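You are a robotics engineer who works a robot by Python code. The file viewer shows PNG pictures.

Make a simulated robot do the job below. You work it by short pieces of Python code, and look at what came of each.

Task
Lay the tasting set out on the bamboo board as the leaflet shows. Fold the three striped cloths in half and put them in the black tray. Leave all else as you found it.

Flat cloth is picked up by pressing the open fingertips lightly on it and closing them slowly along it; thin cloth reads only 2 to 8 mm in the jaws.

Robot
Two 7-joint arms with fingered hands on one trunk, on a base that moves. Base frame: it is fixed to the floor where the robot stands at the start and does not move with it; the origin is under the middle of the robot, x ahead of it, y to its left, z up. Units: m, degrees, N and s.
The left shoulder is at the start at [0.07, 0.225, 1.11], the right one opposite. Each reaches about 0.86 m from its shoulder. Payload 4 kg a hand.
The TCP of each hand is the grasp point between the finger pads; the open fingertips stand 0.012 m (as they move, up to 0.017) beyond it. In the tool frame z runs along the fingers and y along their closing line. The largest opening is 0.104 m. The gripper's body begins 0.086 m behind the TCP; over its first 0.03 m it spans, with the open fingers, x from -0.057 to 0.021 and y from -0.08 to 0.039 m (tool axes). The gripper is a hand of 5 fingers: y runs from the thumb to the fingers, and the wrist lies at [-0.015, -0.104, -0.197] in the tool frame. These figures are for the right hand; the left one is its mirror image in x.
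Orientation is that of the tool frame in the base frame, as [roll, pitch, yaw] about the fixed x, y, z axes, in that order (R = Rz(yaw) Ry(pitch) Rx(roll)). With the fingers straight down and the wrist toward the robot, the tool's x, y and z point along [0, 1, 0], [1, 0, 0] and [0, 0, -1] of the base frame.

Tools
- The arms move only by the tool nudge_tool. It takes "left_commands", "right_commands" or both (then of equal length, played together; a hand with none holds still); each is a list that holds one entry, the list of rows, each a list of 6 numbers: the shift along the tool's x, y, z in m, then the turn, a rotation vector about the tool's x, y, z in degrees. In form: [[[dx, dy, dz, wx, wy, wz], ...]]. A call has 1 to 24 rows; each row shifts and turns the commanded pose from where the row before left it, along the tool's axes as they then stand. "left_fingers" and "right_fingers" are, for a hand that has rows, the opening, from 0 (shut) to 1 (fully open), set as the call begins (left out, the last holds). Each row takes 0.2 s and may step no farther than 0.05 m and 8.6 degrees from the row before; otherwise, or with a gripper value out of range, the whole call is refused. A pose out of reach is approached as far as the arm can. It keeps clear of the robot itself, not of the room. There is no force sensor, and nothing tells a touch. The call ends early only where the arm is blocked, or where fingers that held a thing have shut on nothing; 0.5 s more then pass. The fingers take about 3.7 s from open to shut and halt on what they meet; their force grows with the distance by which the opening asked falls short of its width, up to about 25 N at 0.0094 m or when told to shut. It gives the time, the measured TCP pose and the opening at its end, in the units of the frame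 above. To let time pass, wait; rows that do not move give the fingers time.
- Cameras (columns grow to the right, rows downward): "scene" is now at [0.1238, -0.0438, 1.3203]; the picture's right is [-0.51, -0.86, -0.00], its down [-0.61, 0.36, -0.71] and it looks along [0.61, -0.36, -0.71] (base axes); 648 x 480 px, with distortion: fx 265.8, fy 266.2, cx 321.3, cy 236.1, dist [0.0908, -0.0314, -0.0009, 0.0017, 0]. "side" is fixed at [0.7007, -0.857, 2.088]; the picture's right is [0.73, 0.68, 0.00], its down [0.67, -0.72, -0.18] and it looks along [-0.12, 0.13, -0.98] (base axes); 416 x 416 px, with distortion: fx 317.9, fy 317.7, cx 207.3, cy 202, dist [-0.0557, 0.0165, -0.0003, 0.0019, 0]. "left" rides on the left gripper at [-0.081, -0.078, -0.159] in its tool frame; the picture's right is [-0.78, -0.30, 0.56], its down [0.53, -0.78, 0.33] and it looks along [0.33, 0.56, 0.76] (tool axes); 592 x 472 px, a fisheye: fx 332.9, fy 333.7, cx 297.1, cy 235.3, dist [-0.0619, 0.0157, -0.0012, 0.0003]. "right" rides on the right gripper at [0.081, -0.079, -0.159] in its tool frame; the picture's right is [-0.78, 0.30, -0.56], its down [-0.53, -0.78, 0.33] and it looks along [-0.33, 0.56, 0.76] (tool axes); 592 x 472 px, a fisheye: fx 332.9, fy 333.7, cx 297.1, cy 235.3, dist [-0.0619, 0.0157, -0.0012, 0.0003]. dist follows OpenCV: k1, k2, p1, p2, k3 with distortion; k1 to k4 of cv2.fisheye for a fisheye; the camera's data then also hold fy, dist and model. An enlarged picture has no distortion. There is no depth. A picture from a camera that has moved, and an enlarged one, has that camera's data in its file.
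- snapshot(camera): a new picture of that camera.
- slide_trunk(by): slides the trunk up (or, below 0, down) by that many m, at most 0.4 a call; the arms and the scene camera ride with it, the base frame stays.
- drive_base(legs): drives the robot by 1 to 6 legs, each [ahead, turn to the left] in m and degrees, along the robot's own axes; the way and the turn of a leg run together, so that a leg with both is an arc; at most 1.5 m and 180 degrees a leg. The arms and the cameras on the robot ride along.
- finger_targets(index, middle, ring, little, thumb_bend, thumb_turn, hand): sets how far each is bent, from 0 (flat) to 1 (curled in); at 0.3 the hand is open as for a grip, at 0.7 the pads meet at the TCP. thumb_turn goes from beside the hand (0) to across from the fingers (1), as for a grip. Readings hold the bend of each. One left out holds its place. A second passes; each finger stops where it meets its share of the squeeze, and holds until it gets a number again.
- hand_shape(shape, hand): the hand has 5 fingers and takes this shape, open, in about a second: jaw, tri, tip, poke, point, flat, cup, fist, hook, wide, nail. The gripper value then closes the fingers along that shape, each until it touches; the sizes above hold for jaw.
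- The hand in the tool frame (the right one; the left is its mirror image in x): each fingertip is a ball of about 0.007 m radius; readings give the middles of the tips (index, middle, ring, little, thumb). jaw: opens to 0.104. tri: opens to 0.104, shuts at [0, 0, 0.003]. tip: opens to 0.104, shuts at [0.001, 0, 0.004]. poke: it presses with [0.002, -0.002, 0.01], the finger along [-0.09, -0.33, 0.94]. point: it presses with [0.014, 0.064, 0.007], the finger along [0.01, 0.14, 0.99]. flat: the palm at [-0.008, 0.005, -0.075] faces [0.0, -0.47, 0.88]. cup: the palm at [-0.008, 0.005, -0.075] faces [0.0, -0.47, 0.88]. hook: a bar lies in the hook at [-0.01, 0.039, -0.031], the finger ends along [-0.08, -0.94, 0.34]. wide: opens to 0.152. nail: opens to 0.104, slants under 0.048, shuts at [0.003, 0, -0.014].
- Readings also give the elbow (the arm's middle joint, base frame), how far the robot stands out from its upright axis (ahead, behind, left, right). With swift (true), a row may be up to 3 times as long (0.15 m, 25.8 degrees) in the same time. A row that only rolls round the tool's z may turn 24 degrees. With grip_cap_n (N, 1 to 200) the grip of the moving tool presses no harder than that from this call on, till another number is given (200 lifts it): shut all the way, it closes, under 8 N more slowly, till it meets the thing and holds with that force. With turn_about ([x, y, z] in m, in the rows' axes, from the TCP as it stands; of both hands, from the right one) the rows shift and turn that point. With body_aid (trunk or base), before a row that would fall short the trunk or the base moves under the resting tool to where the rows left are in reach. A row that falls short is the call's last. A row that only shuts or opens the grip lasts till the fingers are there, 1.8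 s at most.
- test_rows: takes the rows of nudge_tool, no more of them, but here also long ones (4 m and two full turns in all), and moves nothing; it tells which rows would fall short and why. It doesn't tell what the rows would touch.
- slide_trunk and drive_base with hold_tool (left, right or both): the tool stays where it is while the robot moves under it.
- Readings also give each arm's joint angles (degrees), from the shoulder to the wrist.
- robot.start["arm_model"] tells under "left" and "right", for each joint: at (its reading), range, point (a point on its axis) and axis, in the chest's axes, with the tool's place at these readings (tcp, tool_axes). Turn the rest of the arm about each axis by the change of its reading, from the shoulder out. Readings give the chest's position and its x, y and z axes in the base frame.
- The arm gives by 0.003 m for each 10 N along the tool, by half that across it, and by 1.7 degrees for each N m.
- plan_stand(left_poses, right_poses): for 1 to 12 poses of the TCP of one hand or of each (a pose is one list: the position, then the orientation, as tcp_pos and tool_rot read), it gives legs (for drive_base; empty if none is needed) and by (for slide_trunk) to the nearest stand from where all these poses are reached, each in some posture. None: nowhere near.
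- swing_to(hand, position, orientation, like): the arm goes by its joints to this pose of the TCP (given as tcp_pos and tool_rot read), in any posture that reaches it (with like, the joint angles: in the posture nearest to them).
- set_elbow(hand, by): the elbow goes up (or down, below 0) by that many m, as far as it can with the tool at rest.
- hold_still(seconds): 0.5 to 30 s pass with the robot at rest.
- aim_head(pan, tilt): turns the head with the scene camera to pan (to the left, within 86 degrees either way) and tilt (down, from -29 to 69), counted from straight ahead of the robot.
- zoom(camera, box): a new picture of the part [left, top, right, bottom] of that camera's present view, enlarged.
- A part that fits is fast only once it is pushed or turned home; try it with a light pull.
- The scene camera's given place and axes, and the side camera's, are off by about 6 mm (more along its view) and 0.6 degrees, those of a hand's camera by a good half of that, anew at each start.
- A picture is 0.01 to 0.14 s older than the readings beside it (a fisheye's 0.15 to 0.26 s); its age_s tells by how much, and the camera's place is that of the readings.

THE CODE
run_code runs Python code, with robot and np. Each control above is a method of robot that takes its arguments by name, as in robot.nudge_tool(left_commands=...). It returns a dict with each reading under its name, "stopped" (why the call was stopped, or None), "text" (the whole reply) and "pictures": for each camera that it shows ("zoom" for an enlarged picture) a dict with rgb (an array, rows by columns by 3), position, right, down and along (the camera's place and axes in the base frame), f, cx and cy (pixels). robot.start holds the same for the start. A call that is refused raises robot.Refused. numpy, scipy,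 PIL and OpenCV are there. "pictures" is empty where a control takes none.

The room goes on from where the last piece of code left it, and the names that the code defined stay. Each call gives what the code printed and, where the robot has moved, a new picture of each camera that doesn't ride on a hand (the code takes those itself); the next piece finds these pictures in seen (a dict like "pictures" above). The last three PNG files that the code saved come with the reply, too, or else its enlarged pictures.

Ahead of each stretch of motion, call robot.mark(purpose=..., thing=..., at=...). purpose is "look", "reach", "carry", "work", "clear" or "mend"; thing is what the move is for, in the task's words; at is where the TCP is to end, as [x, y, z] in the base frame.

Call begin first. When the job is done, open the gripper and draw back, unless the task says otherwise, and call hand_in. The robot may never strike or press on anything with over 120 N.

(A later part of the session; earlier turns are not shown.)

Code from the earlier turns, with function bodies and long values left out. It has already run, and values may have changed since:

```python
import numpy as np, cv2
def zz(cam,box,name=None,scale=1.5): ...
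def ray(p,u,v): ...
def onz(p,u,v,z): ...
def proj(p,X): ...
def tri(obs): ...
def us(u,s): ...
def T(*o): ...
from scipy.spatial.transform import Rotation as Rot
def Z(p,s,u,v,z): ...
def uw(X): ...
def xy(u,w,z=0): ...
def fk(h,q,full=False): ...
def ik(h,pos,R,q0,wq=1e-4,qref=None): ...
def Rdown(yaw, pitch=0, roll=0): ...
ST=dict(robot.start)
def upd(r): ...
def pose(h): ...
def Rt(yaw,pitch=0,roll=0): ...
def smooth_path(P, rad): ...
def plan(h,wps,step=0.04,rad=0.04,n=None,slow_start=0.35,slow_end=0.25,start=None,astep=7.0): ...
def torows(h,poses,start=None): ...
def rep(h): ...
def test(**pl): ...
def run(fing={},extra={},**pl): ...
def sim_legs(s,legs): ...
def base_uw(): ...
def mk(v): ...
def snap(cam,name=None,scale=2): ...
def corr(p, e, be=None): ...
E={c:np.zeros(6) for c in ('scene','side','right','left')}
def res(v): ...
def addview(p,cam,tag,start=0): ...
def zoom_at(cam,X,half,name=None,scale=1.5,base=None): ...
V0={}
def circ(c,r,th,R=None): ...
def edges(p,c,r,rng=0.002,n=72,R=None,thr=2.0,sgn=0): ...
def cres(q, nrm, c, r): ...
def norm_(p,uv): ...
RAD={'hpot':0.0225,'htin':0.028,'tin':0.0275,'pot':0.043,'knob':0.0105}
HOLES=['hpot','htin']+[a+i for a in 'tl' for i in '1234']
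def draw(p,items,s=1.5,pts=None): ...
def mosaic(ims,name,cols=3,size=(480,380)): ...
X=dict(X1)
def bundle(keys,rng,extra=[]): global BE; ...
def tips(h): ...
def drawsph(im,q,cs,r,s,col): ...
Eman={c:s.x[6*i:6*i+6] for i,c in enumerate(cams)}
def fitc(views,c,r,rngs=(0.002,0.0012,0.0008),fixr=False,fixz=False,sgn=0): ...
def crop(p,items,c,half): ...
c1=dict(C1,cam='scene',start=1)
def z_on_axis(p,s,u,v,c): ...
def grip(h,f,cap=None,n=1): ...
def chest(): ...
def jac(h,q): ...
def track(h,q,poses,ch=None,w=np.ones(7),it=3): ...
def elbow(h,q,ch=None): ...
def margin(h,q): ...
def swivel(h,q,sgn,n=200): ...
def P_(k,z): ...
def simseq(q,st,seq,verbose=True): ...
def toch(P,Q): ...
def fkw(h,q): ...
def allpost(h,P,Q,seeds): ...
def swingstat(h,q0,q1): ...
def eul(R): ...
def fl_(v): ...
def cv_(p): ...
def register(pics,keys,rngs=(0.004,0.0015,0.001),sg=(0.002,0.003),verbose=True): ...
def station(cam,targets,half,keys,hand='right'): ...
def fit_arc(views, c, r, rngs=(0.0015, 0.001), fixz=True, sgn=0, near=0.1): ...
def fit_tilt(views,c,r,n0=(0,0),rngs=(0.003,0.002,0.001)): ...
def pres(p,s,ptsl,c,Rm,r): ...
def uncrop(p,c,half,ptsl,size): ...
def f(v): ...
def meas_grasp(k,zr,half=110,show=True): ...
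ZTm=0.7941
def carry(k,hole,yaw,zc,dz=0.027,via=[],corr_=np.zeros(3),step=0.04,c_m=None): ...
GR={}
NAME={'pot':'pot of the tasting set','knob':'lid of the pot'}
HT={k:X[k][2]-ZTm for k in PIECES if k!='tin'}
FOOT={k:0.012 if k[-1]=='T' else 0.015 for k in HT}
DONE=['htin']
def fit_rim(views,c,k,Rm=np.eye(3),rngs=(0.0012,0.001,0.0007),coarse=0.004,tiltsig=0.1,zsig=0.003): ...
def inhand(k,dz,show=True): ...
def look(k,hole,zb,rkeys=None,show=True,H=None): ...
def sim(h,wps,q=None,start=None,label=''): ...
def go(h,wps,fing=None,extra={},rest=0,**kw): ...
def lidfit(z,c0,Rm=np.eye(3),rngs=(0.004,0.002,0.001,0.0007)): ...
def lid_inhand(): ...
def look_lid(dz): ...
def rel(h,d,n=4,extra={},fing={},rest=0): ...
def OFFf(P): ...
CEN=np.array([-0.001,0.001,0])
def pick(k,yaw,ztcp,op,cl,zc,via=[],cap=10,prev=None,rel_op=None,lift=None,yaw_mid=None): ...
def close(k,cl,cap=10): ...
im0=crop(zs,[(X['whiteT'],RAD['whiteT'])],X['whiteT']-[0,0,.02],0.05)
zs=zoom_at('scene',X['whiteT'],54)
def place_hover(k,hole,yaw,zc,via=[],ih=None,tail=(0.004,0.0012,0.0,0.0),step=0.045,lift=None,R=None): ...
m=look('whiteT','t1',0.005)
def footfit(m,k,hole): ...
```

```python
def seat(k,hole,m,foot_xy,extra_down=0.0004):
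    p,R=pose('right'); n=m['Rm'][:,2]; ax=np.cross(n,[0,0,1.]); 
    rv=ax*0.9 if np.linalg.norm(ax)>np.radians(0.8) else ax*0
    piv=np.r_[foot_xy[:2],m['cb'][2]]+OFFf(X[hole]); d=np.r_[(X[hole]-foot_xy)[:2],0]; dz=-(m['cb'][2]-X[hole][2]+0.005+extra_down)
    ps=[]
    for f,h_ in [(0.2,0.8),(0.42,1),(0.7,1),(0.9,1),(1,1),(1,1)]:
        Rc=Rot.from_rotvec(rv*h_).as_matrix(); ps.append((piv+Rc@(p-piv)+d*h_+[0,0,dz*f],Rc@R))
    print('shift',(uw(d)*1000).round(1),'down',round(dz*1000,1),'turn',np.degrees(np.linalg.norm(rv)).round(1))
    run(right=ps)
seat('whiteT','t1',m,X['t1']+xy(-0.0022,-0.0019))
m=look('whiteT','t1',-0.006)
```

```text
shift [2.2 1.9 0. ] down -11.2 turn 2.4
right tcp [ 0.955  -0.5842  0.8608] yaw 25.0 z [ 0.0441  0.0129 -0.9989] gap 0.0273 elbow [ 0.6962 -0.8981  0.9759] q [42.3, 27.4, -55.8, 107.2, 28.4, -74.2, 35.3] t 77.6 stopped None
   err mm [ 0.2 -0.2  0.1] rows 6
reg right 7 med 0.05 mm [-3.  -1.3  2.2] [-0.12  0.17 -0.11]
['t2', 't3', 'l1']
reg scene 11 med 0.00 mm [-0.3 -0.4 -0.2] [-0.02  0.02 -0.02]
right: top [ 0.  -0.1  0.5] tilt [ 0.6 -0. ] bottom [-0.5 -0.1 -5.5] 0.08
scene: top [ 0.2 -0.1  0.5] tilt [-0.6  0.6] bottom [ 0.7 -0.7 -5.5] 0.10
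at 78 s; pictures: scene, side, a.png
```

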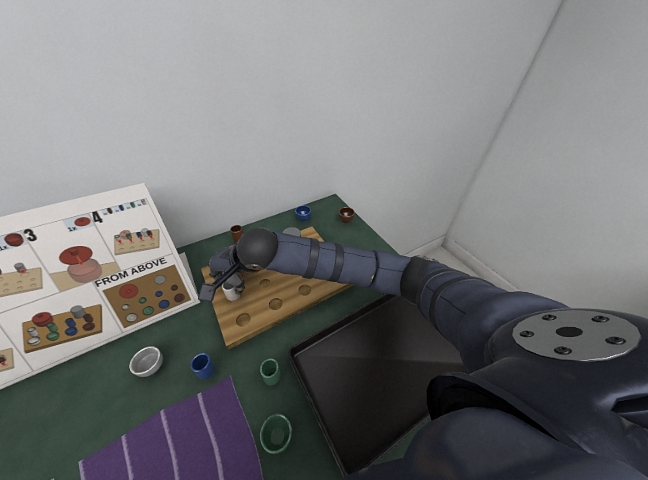

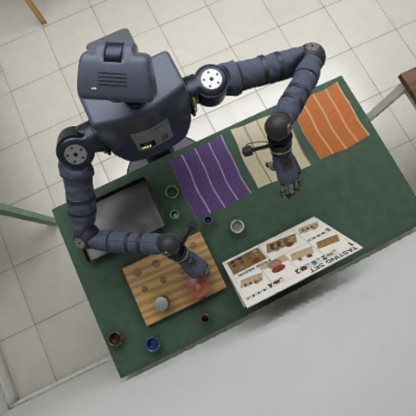

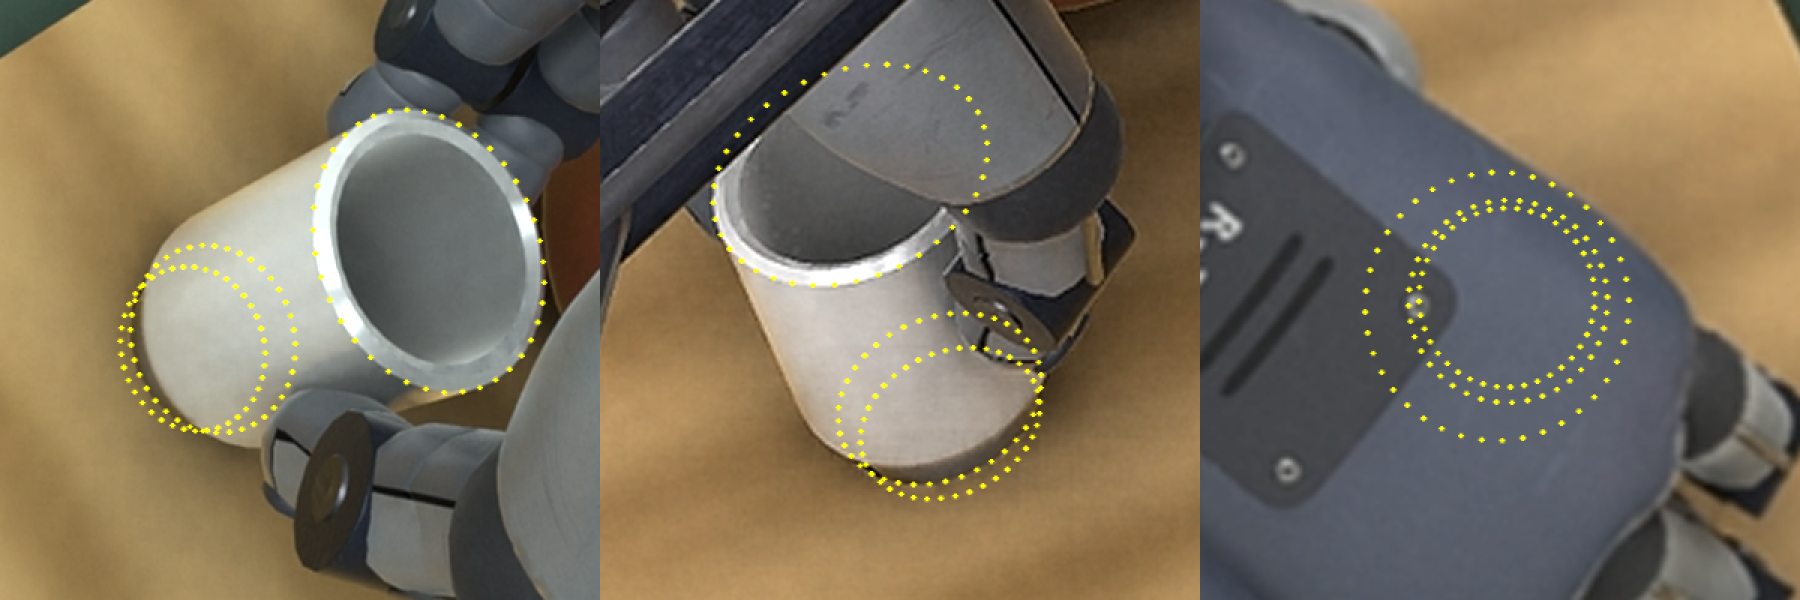

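```python
DONE.append('t1'); X['whiteT']=m['c']
p,R=pose('right')
for yaw in (-30,-10,10,30,50):
    g=np.r_[(X['greenT']+OFFf(X['greenT']))[:2],0.845]; h_=np.r_[X['t2'][:2],0.861]
    wp=[(np.r_[p[:2],0.905],None),(np.r_[g[:2],0.895],Rt(yaw)),(g,None)]
    q1=sim('right',wp,label=yaw)
    sim('right',[(np.r_[g[:2],0.90],None),(np.r_[h_[:2],0.90],Rt(-30)),(h_,None)],q=q1,start=(g,Rt(yaw)),label='   to t2')
    print('   ',robot.test_rows(right_commands=[torows('right',plan('right',wp))])['text'].split('\n')[0][:200])
```

```text
-30 err 0.0068 [  76.   12. -114.  131.   45. -113.  152.] el [ 0.8  -0.81  1.11] margin j6 0 q2max 28
   to t2 err 0.0000 [  88.   29. -112.  106.   47.  -83.  117.] el [ 0.78 -0.9   1.18] margin j6 2 q2max 30
    every row is in reach
-10 err 0.0082 [  66.   23. -108.  137.   25. -111.  122.] el [ 0.77 -0.87  1.06] margin j6 2 q2max 28
   to t2 err 0.0000 [ 73.  32. -93. 106.  37. -93. 107.] el [ 0.76 -0.92  1.11] margin j6 1 q2max 33
    every row is in reach
10 err 0.0000 [  26.   31.  -71.  140.    1. -102.   66.] el [ 0.62 -0.91  0.93] margin j4 1 q2max 31
   to t2 err 0.0057 [  38.   21.  -49.  106.    6. -106.   74.] el [ 0.69 -0.86  0.95] margin j6 1 q2max 29
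    every row is in reach
30 err 0.0000 [ 26.  38. -66. 141.  13. -86.  49.] el [ 0.61 -0.95  0.95] margin j4 0 q2max 38
   to t2 err 0.0043 [  39.   22.  -50.  106.    7. -106.   75.] el [ 0.69 -0.87  0.96] margin j4 0 q2max 37
    every row is in reach
50 err 0.0000 [ 28.  44. -63. 139.  29. -73.  28.] el [ 0.61 -0.97  0.97] margin j4 3 q2max 44
   to t2 err 0.0000 [  40.   22.  -51.  106.    8. -106.   76.] el [ 0.69 -0.87  0.96] margin j6 1 q2max 43
    every row is in reach
at 78 s; pictures: scene, side
```

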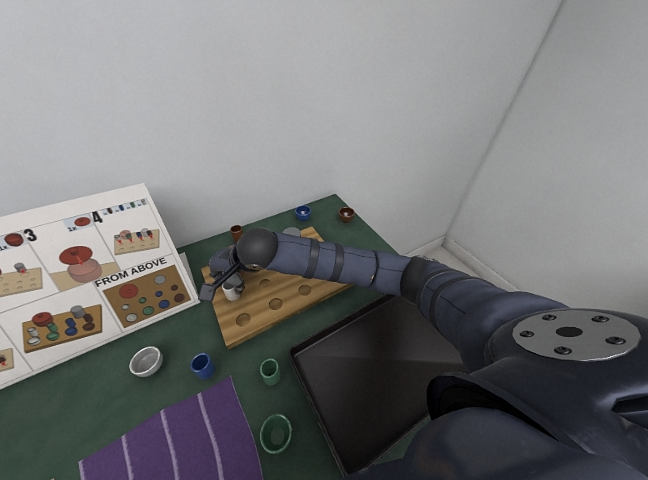

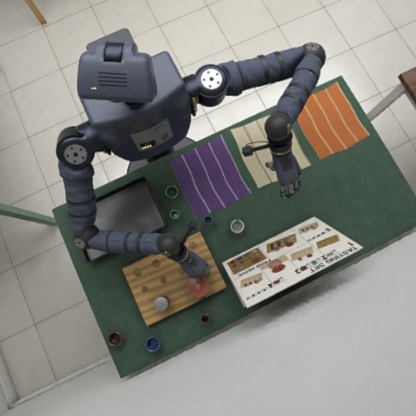

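```python
def simseq2(dzt,seq,q=None,st=None):
    c0=ST['chest position']; ST['chest position']=list(np.array(c0)+[0,0,dzt])
    try:
        q=ST['right_joint angles'] if q is None else q; st=(pose('right')[0]+[0,0,dzt],pose('right')[1]) if st is None else st
        for k,z,yaw,zc in seq:
            g=np.r_[(X[k]+OFFf(X[k]))[:2],z]
            q=sim('right',[(np.r_[st[0][:2],max(zc,st[0][2]+1e-3)],None),(np.r_[g[:2],zc],Rt(yaw)),(g,None)],q=q,start=st,label=k); st=(g,Rt(yaw))
    finally: ST['chest position']=c0
seq=[('greenT',.845,30,.90),('t2',.861,-30,.90),('blueT',.845,30,.92),('t3',.861,30,.90),('brownT',.845,0,.93),('t4',.861,-15,.94),('brownL',.829,-20,.92),('l4',.845,-42,.90),('blueL',.829,-15,.91),('l3',.845,-42,.92),('greenL',.829,40,.89),('l2',.845,42,.89),('whiteL',.829,40,.91),('l1',.845,42,.89)]
for d in (0.06,0.09):
    print(d); simseq2(d,seq)
```

```text
0.06
greenT err 0.0000 [ 19.  39. -68. 133.   5. -75.  48.] el [ 0.58 -0.95  1.  ] margin j4 6 q2max 39
t2 err 0.0000 [ 32.  20. -50. 101.   1. -98.  75.] el [ 0.66 -0.86  0.99] margin j4 6 q2max 39
blueT err 0.0000 [ 31.  18. -70. 112.  10. -78.  46.] el [ 0.66 -0.84  0.98] margin j6 7 q2max 20
t3 err 0.0000 [ 35.  49. -52. 102.  48. -53.  14.] el [ 0.63 -1.    1.07] margin j4 24 q2max 50
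brownT err 0.0000 [ 57.  10. -55.  47.  28. -53.  35.] el [ 0.77 -0.8   1.08] margin j2 33 q2max 51
t4 err 0.0000 [ 29.  50. -47. 107.  23. -72.  62.] el [ 0.61 -1.01  1.06] margin j4 32 q2max 52
brownL err 0.0000 [ 42.  45. -43.  60.  39. -49.  32.] el [ 0.66 -0.98  1.08] margin j4 33 q2max 54
l4 err 0.0000 [ 22.  48. -48. 116.  11. -94.  90.] el [ 0.59 -0.99  1.04] margin j6 16 q2max 54
blueL err 0.0000 [ 54.  26. -48.  42.  34. -48.  30.] el [ 0.74 -0.89  1.09] margin j6 15 q2max 49
l3 err 0.0000 [  28.   36.  -55.  114.    6. -103.   94.] el [ 0.62 -0.94  1.01] margin j6 4 q2max 40
greenL err 0.0112 [ 17.  39. -84. 137.  -7. -75.  50.] el [ 0.57 -0.95  0.99] margin j4 0 q2max 42
l2 err 0.0216 [ 34.  47. -60. 112.  42. -53.  16.] el [ 0.63 -0.99  1.06] margin j4 0 q2max 48
whiteL err 0.0000 [ 42.   3. -72.  85.  21. -64.  35.] el [ 0.71 -0.76  1.01] margin j4 26 q2max 48
l1 err 0.0000 [ 37.  35. -65. 109.  34. -60.  24.] el [ 0.66 -0.93  1.03] margin j2 26 q2max 35
0.09
greenT err 0.0000 [ 17.  39. -69. 129.   2. -70.  48.] el [ 0.57 -0.95  1.03] margin j4 9 q2max 39
t2 err 0.0000 [ 29.  19. -50.  97.  -2. -94.  75.] el [ 0.65 -0.85  1.01] margin j4 9 q2max 39
blueT err 0.0000 [ 28.  18. -70. 109.   7. -74.  45.] el [ 0.64 -0.84  1.  ] margin j6 11 q2max 20
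t3 err 0.0000 [ 35.  48. -55.  99.  47. -49.  14.] el [ 0.63 -1.    1.1 ] margin j4 27 q2max 49
brownT err 0.0000 [ 56.   8. -56.  41.  28. -48.  34.] el [ 0.77 -0.79  1.11] margin j2 31 q2max 50
t4 err 0.0000 [ 28.  49. -49. 104.  20. -68.  63.] el [ 0.6  -1.    1.09] margin j2 33 q2max 52
brownL err 0.0000 [ 42.  42. -45.  55.  39. -44.  32.] el [ 0.67 -0.97  1.1 ] margin j4 36 q2max 54
l4 err 0.0000 [ 21.  47. -50. 112.   8. -90.  92.] el [ 0.58 -0.99  1.06] margin j6 21 q2max 54
blueL err 0.0000 [ 55.  23. -49.  34.  35. -42.  29.] el [ 0.75 -0.87  1.11] margin j6 19 q2max 48
l3 err 0.0000 [ 26.  35. -57. 111.   4. -99.  95.] el [ 0.62 -0.94  1.03] margin j6 8 q2max 40
greenL err 0.0000 [ 22.  39. -92. 132.  -9. -70.  57.] el [ 0.59 -0.95  1.03] margin j4 2 q2max 42
l2 err 0.0000 [ 47.  49. -81. 108.  39. -42.  28.] el [ 0.66 -1.    1.12] margin j4 3 q2max 51
whiteL err 0.0000 [ 49.   4. -85.  81.  24. -57.  45.] el [ 0.74 -0.77  1.06] margin j2 27 q2max 51
l1 err 0.0000 [ 48.  37. -82. 105.  32. -50.  36.] el [ 0.69 -0.94  1.1 ] margin j2 28 q2max 37
at 78 s; pictures: none, as the robot has not moved
```

```python
p,R=pose('right')
robot.mark(purpose='clear',thing=NAME['whiteT'],at=fl_(p+[0,0,0.09])); grip('right',0.50)
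upd(robot.slide_trunk(by=0.09)); rep('right')
def reach(k,yaw,ztcp,op,zc,via=[],lift=None):
    p,R=pose('right'); Rg=Rt(yaw); g=np.r_[(X[k]+OFFf(X[k])-Rg@CEN)[:2],ztcp]
    robot.mark(purpose='reach',thing=NAME[k],at=fl_(g))
    w0=[(np.r_[p[:2],lift],None)] if lift else []
    go('right',w0+via+[(np.r_[g[:2],zc],Rg),(g,None)],rad=0.03,step=0.045,slow_end=0.17,fing=op)
    zs=zoom_at('scene',X[k],54); zr=zoom_at('right',X[k],130); zr['e']=Eman['right']
    return zs,zr
zs,zr=reach('greenT',30,0.845,0.54,0.905)
mosaic([crop(zs,[(X['greenT'],RAD['greenT'])],X['greenT']-[0,0,.02],0.06),zr['rgb']],'a.png',2,(600,600))
```

```text
right tcp [ 0.9551 -0.5841  0.8606] yaw 25.0 z [ 0.0441  0.0129 -0.9989] gap 0.0516 elbow [ 0.6962 -0.8981  0.9759] q [42.3, 27.4, -55.8, 107.1, 28.4, -74.1, 35.2] t 79.3 stopped None
   tips [[0.0089, 0.0329, 0.0037], [-0.0075, 0.0332, 0.004], [-0.0002, -0.0332, 0.0023]] [0.5, 0.5, 0.95, 0.96, 0.5, 1.0]
right tcp [ 0.9548 -0.5837  0.9498] yaw 25.0 z [ 0.0441  0.0129 -0.9989] gap 0.0516 elbow [ 0.6962 -0.8981  1.066 ] q [42.3, 27.4, -55.8, 107.2, 28.3, -74.2, 35.3] t 81.0 stopped None
right tcp [ 0.7419 -0.5923  0.8454] yaw 29.9 z [-0.003  -0.0017 -1.    ] gap 0.0552 elbow [ 0.5651 -0.9527  1.024 ] q [15.7, 38.8, -68.3, 129.1, 2.3, -70.5, 47.3] t 83.1 stopped None
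   err mm [-0.9 -0.4  0.4] rows 9
at 83 s; pictures: scene, side, a.png
```

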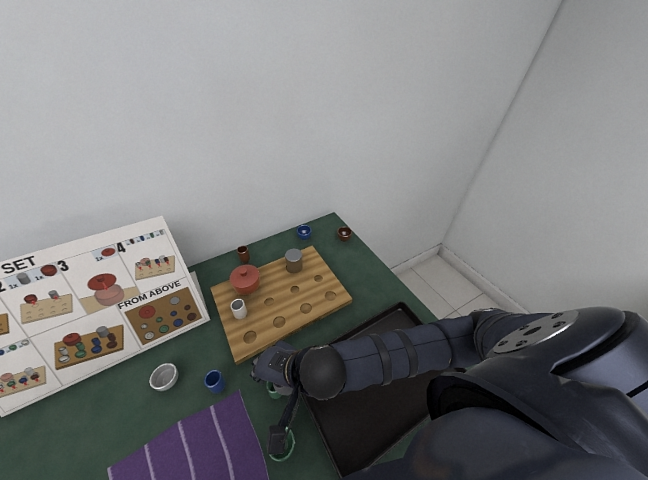

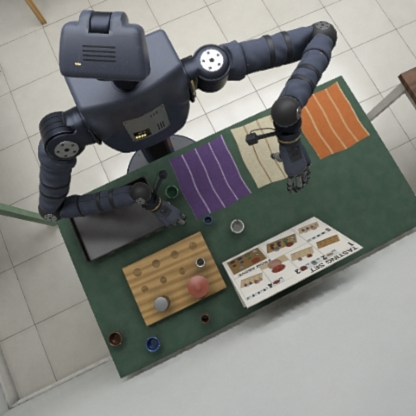

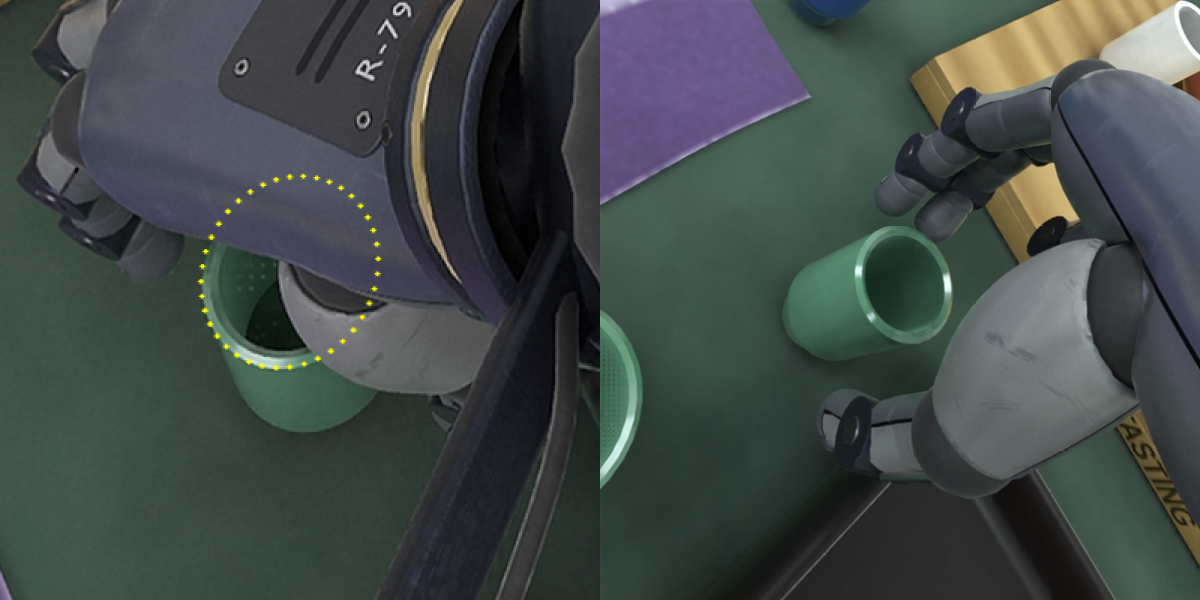

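```python
ih=close('greenT',0.19)
if 0.024<ST['right_finger_gap']<0.037:
    place_hover('greenT','t2',-30,0.90,ih=(ih[0],np.array([0,0.04,-1.])))
    m=look('greenT','t2',0.005); ff=footfit(m,'greenT','t2')
```

```text
right tcp [ 0.7421 -0.5922  0.8454] yaw 29.9 z [-0.003  -0.0017 -1.    ] gap 0.0252 elbow [ 0.5651 -0.9527  1.024 ] q [15.7, 38.8, -68.3, 129.2, 2.3, -70.5, 47.3] t 84.6 stopped None
   tips [[0.009, 0.021, 0.0035], [-0.0085, 0.0177, 0.0044], [-0.0008, -0.0229, 0.0034]] [0.6, 0.62, 0.99, 1.0, 0.59, 1.0]
in hand [ -1.6   1.3 -12.9] tilt [ 2.4 -2. ] 0.05
right tcp [ 0.9576 -0.6624  0.8728] yaw -29.8 z [ 0.0024  0.0006 -1.    ] gap 0.0249 elbow [ 0.6575 -0.853   1.014 ] q [30.2, 18.8, -49.4, 98.3, -1.4, -95.1, 74.5] t 88.2 stopped None
   err mm [0.9 0.5 0.4] rows 17
   tips [[0.009, 0.021, 0.0035], [-0.0085, 0.0177, 0.0044], [-0.001, -0.0216, 0.0023]]
reg right 8 med 0.04 mm [-3.5 -7.   2.7] [ 0.07  0.26 -0.03]
['t3', 't4', 'l1', 'l2', 'l3']
reg scene 12 med 0.01 mm [-0.2 -0.6 -0.4] [ 0.    0.01 -0.02]
right: top [ 2.4 -0.7  1.5] tilt [-2.9 -0.7] bottom [ 5.4 -0.   6.6] 0.18
scene: top [ 5.  -1.9  1.5] tilt [0. 0.] bottom [ 5.  -1.9  6.5] 0.00
foot right [ 4.4 -0.5  7.8] 0.22
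foot scene [ 6.5 -0.   7.8] 0.02
at 88 s; pictures: scene, side, a.png, b.png
```

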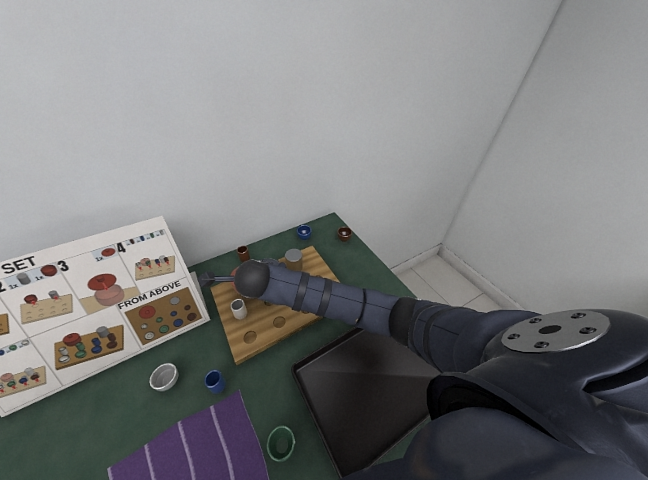

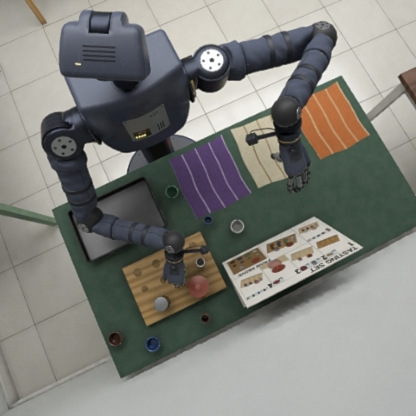

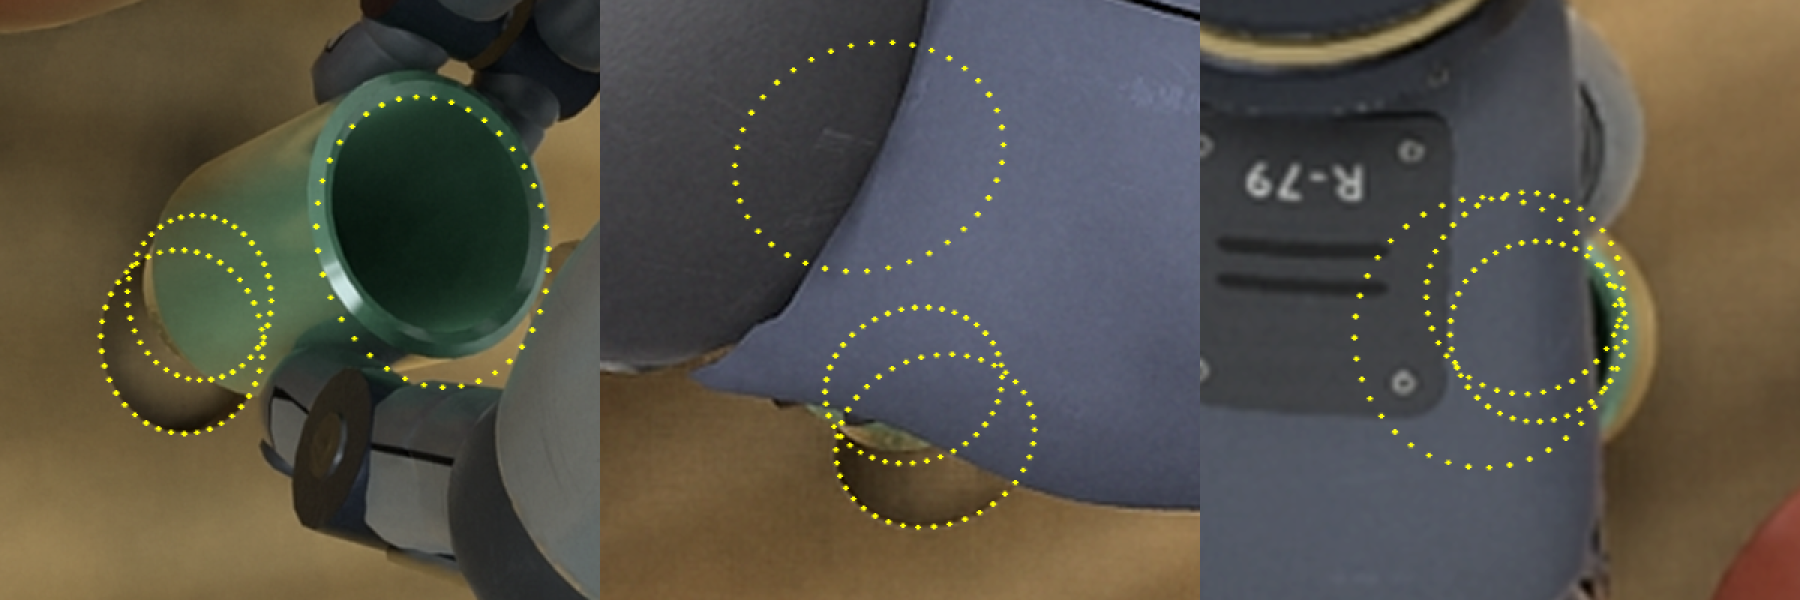

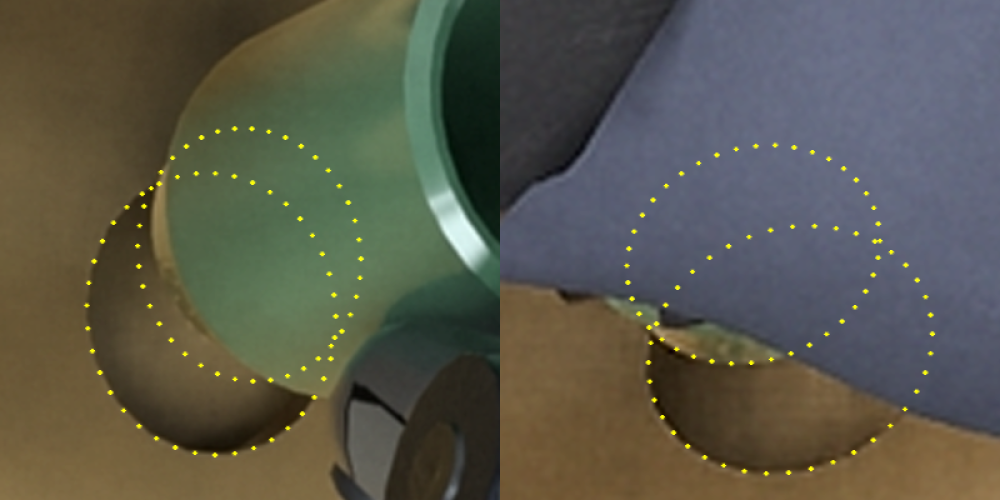

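```python
def refit(m,k,hole,zb):
    H=HT[k]; ctop=np.r_[X[hole][:2],X[hole][2]+zb+H]; mid=ctop-[0,0,H/2]; pr,ps,zc=m['pr'],m['ps'],m['zc']
    # start from where the hand holds it
    p,R=pose('right'); z=dict(pr[0]); z['e']=Eman['right']; qa,qb=cv_(z),cv_(pr[0])
    Ma=np.array([qa['right'],qa['down'],qa['along']]); Mb=np.array([qb['right'],qb['down'],qb['along']])
    cand=p+R@np.array([0,0.0015,-(X0z[k]+0.0034-GR[k][0][2])-0.001]); c0=qb['position']+Mb.T@(Ma@(cand-qa['position']))
    c2,Rm,e=fit_rim([pr[0]],c0,k,zsig=0.001,coarse=0.005); cb=c2-H*Rm[:,2]
    ihp=R.T@(qa['position']+Ma.T@(Mb@(c2-qb['position']))-p)
    print('right: top',(uw(c2-ctop)*1000).round(1),'tilt',np.degrees(uw(Rm[:,2])[:2]).round(1),'bottom',(uw(cb-X[hole])*1000).round(1),'%.2f'%e,'in hand',(ihp*1000).round(1),np.degrees(R.T@Rm[:,2])[:2].round(1))
    mosaic([np.clip(crop(p,[(c2,RAD[k],Rm),(cb+[0,0,.0012],FOOT[k],Rm),(X[hole],RAD[hole])],mid,max(0.04,RAD[k]*1.45))*1.3,0,255).astype(np.uint8) for p in (pr[0],ps[0],zc)],'a.png',3,(600,600))
    m.update(c=c2,Rm=Rm,cb=cb); return m
X0z={k:HT[k]+ZTm for k in HT}
def look(k,hole,zb):
    H=HT[k]; free=[h for h in HOLES if h not in DONE and h!=hole]
    mid=np.r_[X[hole][:2],X[hole][2]+zb+H/2]
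    b=snap('right'); q=corr(b,E['right']); solid=[a for a in PLACED]
    vis=[h for h in free+solid if (lambda a:20<a[0]<330 and 20<a[1]<450)(proj(q,X[h])[0])]
    pr=[zoom_at('right',mid,120,base=b)]+[zoom_at('right',X[h],90,base=b) for h in vis[:6]]
    if vis:
        for p_ in pr: p_['e']=E['right']+np.array([-0.002,-0.003,0.0025,0,0.003,0])
        register(pr,vis,rngs=(0.004,0.003,0.0015,0.001),sg=(0.003,0.003)); print(vis)
    ps=station('scene',[mid,X['t2'],X['l3']],54,free+['tin']); zc=zoom_at('side',mid,35)
    return refit(dict(pr=pr,ps=ps,zc=zc),k,hole,zb)
PLACED=[]
m=refit(m,'greenT','t2',0.005); ff=footfit(m,'greenT','t2')
```

```text
right: top [5.4 0.5 3.1] tilt [-0.8  1.9] bottom [ 6.3 -1.5  8.1] 0.04 in hand [ -1.1   0.5 -12.7] [ 1.4 -1.5]
foot right [ 6.2 -1.3  9.3] 0.05
foot scene [ 6.4 -1.   9.3] 0.07
at 88 s; pictures: a.png, b.png
```

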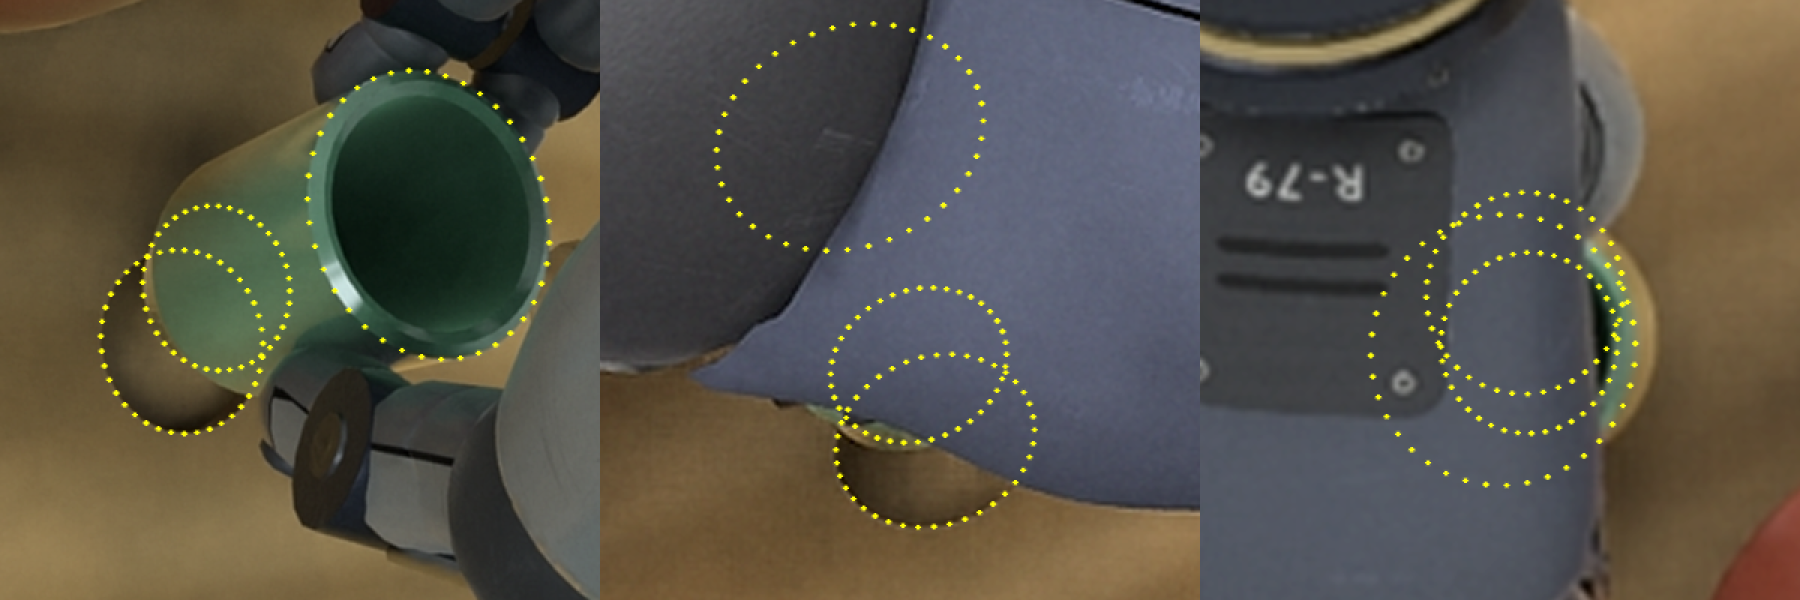

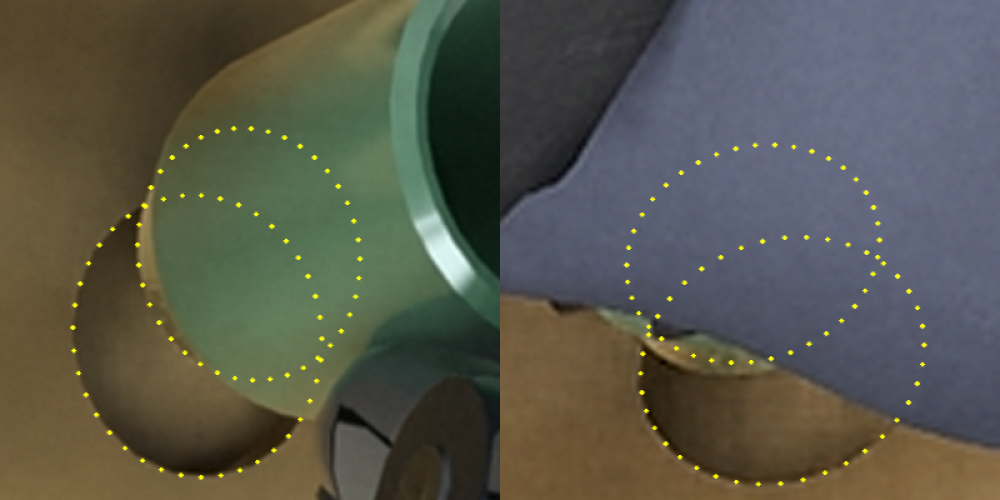

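```python
def seat(k,hole,m,foot_xy,extra_down=0.0004):
    p,R=pose('right'); n=m['Rm'][:,2]; ax=np.cross(n,[0,0,1.]); 
    rv=ax*0.9 if np.linalg.norm(ax)>np.radians(0.8) else ax*0
    piv=np.r_[foot_xy[:2],m['cb'][2]]+OFFf(X[hole]); d=np.r_[(X[hole]-foot_xy)[:2],0]; dz=-(m['cb'][2]-X[hole][2]+0.005+extra_down)
    ps=[]
    for f,h_ in ([(0.08,0.7),(0.2,1),(0.42,1)] if np.linalg.norm(d)>0.003 else [(0.15,0.85),(0.4,1)])+[(0.7,1),(0.9,1),(1,1),(1,1)]:
        Rc=Rot.from_rotvec(rv*h_).as_matrix(); ps.append((piv+Rc@(p-piv)+d*h_+[0,0,dz*f],Rc@R))
    print('shift',(uw(d)*1000).round(1),'down',round(dz*1000,1),'turn',np.degrees(np.linalg.norm(rv)).round(1))
    run(right=ps)
seat('greenT','t2',m,X['t2']+xy(0.0061,-0.0011))
m=look('greenT','t2',-0.006)
```

```text
shift [-6.1  1.1  0. ] down -13.5 turn 1.9
right tcp [ 0.9521 -0.6628  0.8599] yaw -29.8 z [-0.0121  0.0351 -0.9993] gap 0.0252 elbow [ 0.6481 -0.8566  1.01  ] q [28.4, 19.3, -48.4, 98.1, -0.2, -92.8, 74.9] t 89.7 stopped None
   err mm [-0.  -0.1  0.5] rows 7
reg right 4 med 0.04 mm [-3.5 -6.7  2.7] [ 0.1   0.3  -0.05]
['l1', 'l2']
reg scene 10 med 0.01 mm [-0.3 -0.8 -0.4] [-0.01  0.02 -0.02]
right: top [-0.6 -1.   0.8] tilt [-0.6 -2.3] bottom [ 0.   1.3 -5.2] 0.05 in hand [ -1.8   0.5 -12.6] [-0.9 -1. ]
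at 90 s; pictures: scene, side, a.png
```

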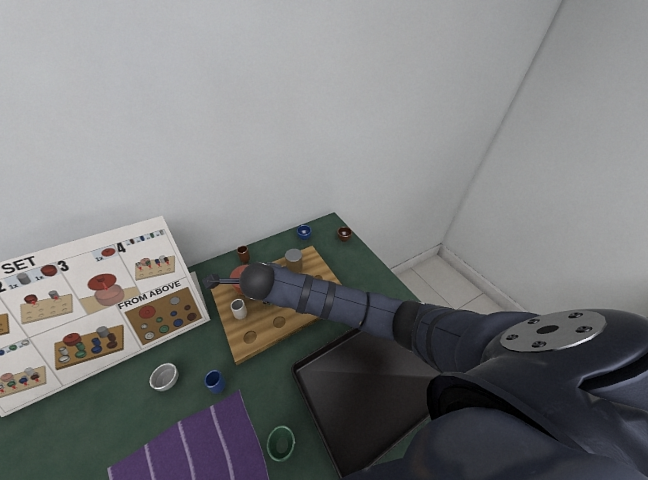

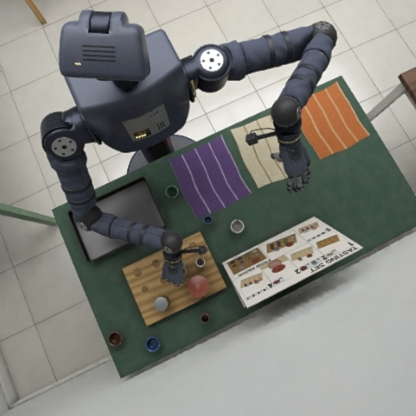

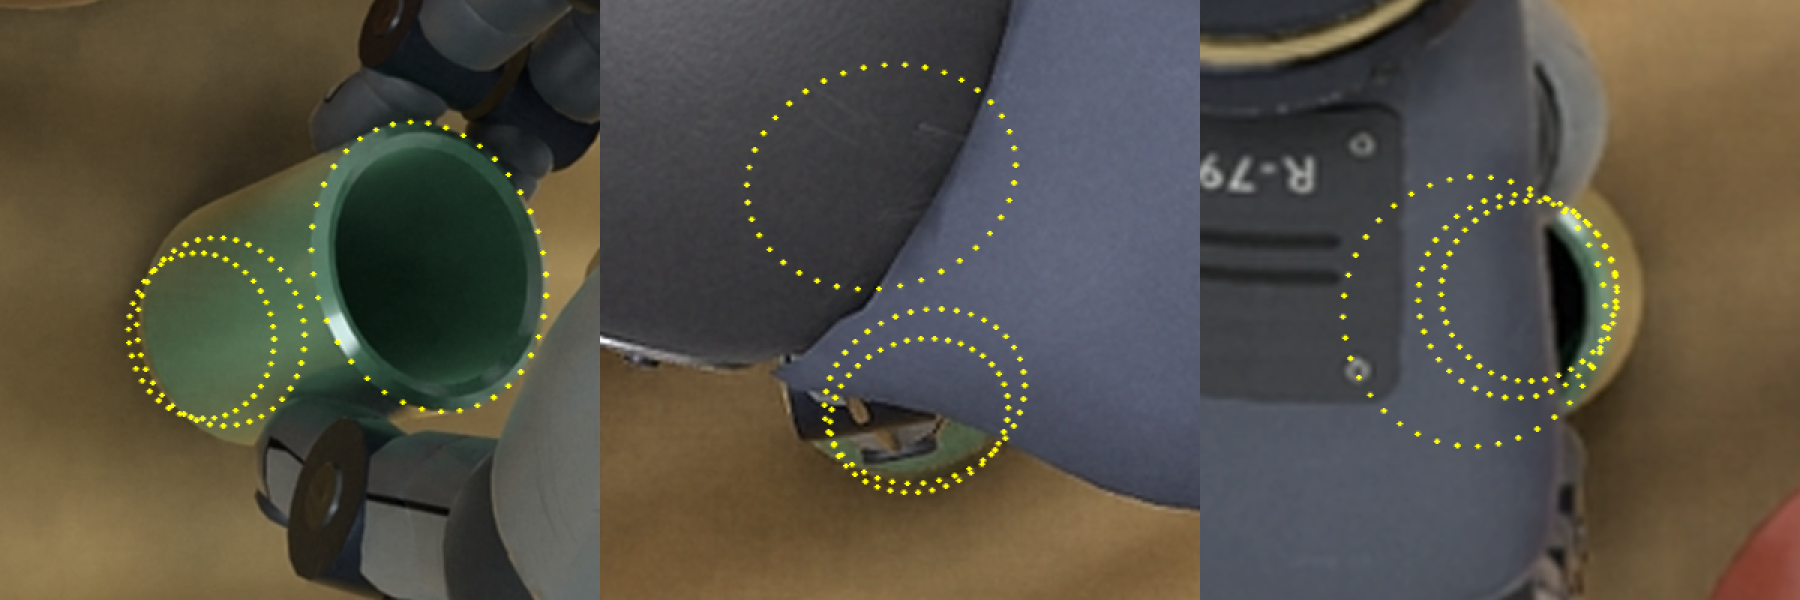

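```python
def release(k,hole,op,zc):
    DONE.append(hole); X[k]=m['c'].copy(); p,R=pose('right')
    robot.mark(purpose='clear',thing=NAME[k],at=fl_(np.r_[p[:2],zc])); grip('right',op)
def check(keys):
    free=[h for h in HOLES if h not in DONE]
    ps=station('scene',[X['t1'],X['t3'],X['l2']],54,free+['tin']); ims=[]
    for k,hole in keys:
        c0=np.r_[X[hole][:2],X[hole][2]-0.006+HT[k]]; z=zoom_at('scene',c0,54); z['e']=ps[0]['e']; zc=zoom_at('side',c0,35)
        c,Rm,e=fit_rim([z,zc],c0,k,coarse=0.002); print(k,'rim off',(uw(c-c0)*1000).round(1),'tilt',np.degrees(uw(Rm[:,2])[:2]).round(1),'%.2f'%e)
        if e<0.2: X[k]=c
        ims+=[crop(p_,[(c,RAD[k],Rm)],c0-[0,0,.02],0.05) for p_ in (z,zc)]
    return ims
release('greenT','t2',0.50,0.915)
zs,zr=reach('blueT',30,0.845,0.54,0.905,lift=0.915)
ims=check([('whiteT','t1'),('greenT','t2')])
mosaic(ims+[zr['rgb']],'a.png',5,(380,380))
```

```text
right tcp [ 0.9518 -0.6633  0.8593] yaw -29.8 z [-0.013   0.0336 -0.9994] gap 0.0519 elbow [ 0.6481 -0.8566  1.009 ] q [28.4, 19.4, -48.4, 98.1, -0.2, -92.8, 75.0] t 91.4 stopped None
   tips [[0.0082, 0.033, 0.0046], [-0.009, 0.0325, 0.0045], [0.0002, -0.0347, 0.0024]] [0.49, 0.5, 0.95, 0.97, 0.5, 1.0]
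right tcp [ 0.8217 -0.4835  0.8449] yaw 29.9 z [ 0.0017 -0.003  -1.    ] gap 0.0555 elbow [ 0.6421 -0.8407  1.001 ] q [27.8, 17.2, -70.0, 108.5, 6.7, -74.0, 45.0] t 94.8 stopped None
   err mm [-0.   0.7 -0.1] rows 15
reg scene 15 med 0.00 mm [-0.4 -0.5 -0.6] [ 0.01  0.02 -0.02]
whiteT rim off [0.2 0.  0.2] tilt [ 0.3 -0.2] 0.10
greenT rim off [-0.6  1.1  0.1] tilt [0. 0.] 0.09
at 95 s; pictures: scene, side, a.png
```

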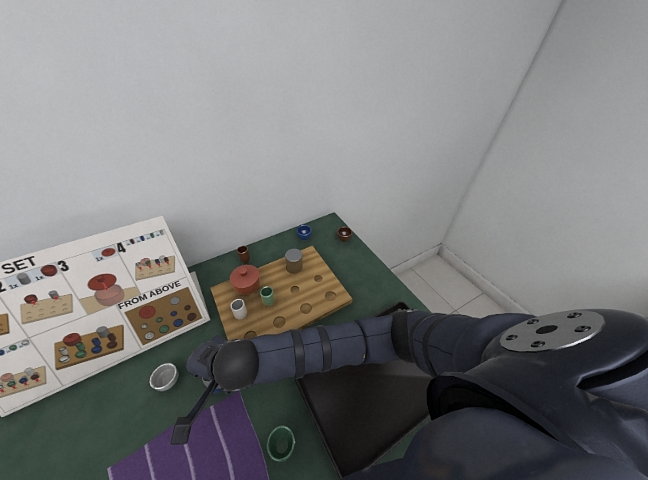

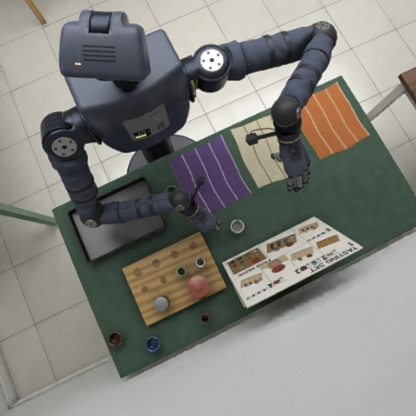

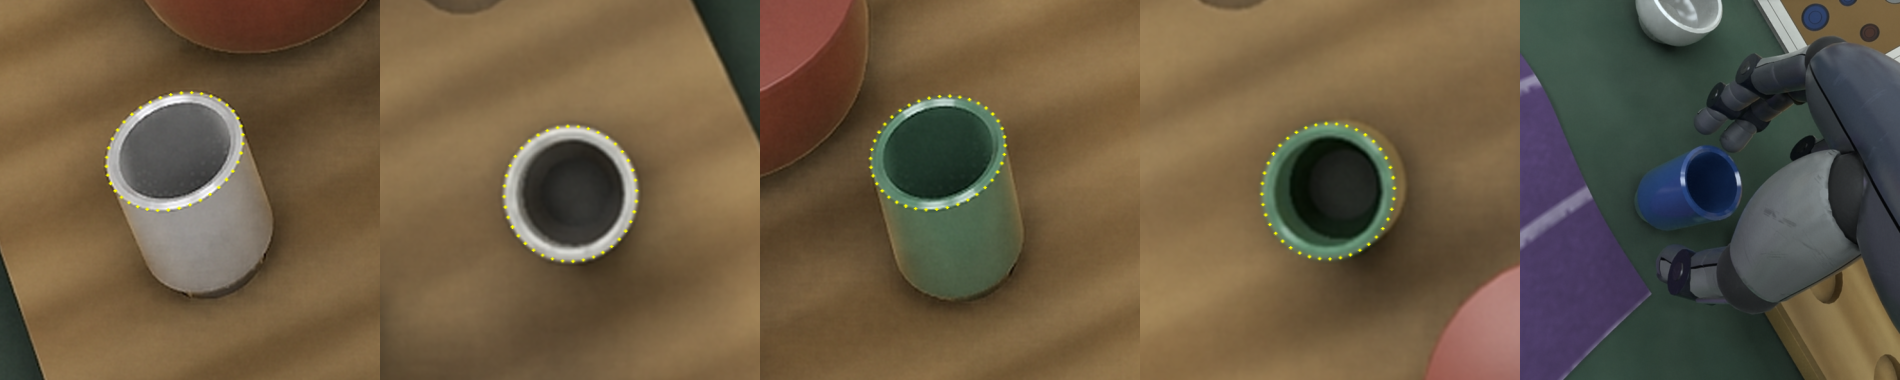

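```python
PLACED=['whiteT','greenT']
ih=close('blueT',0.19)
if 0.022<ST['right_finger_gap']<0.037:
    place_hover('blueT','t3',30,0.935,ih=(ih[0],np.array([0,0,-1.])))
    m=look('blueT','t3',0.005); ff=footfit(m,'blueT','t3')
```

```text
right tcp [ 0.8219 -0.4836  0.8452] yaw 29.9 z [ 0.0017 -0.003  -1.    ] gap 0.0264 elbow [ 0.6421 -0.8407  1.001 ] q [27.8, 17.2, -70.0, 108.6, 6.7, -74.0, 45.1] t 96.3 stopped None
   tips [[0.0093, 0.0197, 0.0042], [-0.0089, 0.0178, 0.0041], [0.0, -0.0225, 0.0024]] [0.6, 0.61, 0.99, 1.0, 0.58, 1.0]
in hand [ -2.4   1.2 -12.9] tilt [ 0.5 -0.1] 0.06
right tcp [ 0.9522 -0.7425  0.8714] yaw 29.9 z [ 0.0026 -0.0045 -1.    ] gap 0.0249 elbow [ 0.6217 -0.9942  1.091 ] q [32.6, 47.7, -50.8, 100.7, 46.1, -51.7, 13.2] t 99.7 stopped None
   err mm [ 0.7 -0.  -0.8] rows 16
   tips [[0.0086, 0.02, 0.0049], [-0.0089, 0.0178, 0.0041], [0.0012, -0.0234, 0.0032]]
reg right 20 med 0.06 mm [-2.2  0.7  0.6] [ 0.04  0.23 -0.07]
['t4', 'l1', 'l2', 'l3', 'l4', 'whiteT', 'greenT']
reg scene 13 med 0.01 mm [-0.4 -0.6 -0.7] [ 0.    0.02 -0.02]
right: top [-1.5 -0.6  1. ] tilt [0.4 0.3] bottom [-1.8 -0.9  6. ] 0.04 in hand [ -2.4   0.9 -12.1] [-0.2  0.5]
foot right [-1.5 -1.   7.2] 0.07
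foot scene [-1.6 -1.1  7.2] 0.02
at 100 s; pictures: scene, side, a.png, b.png
```

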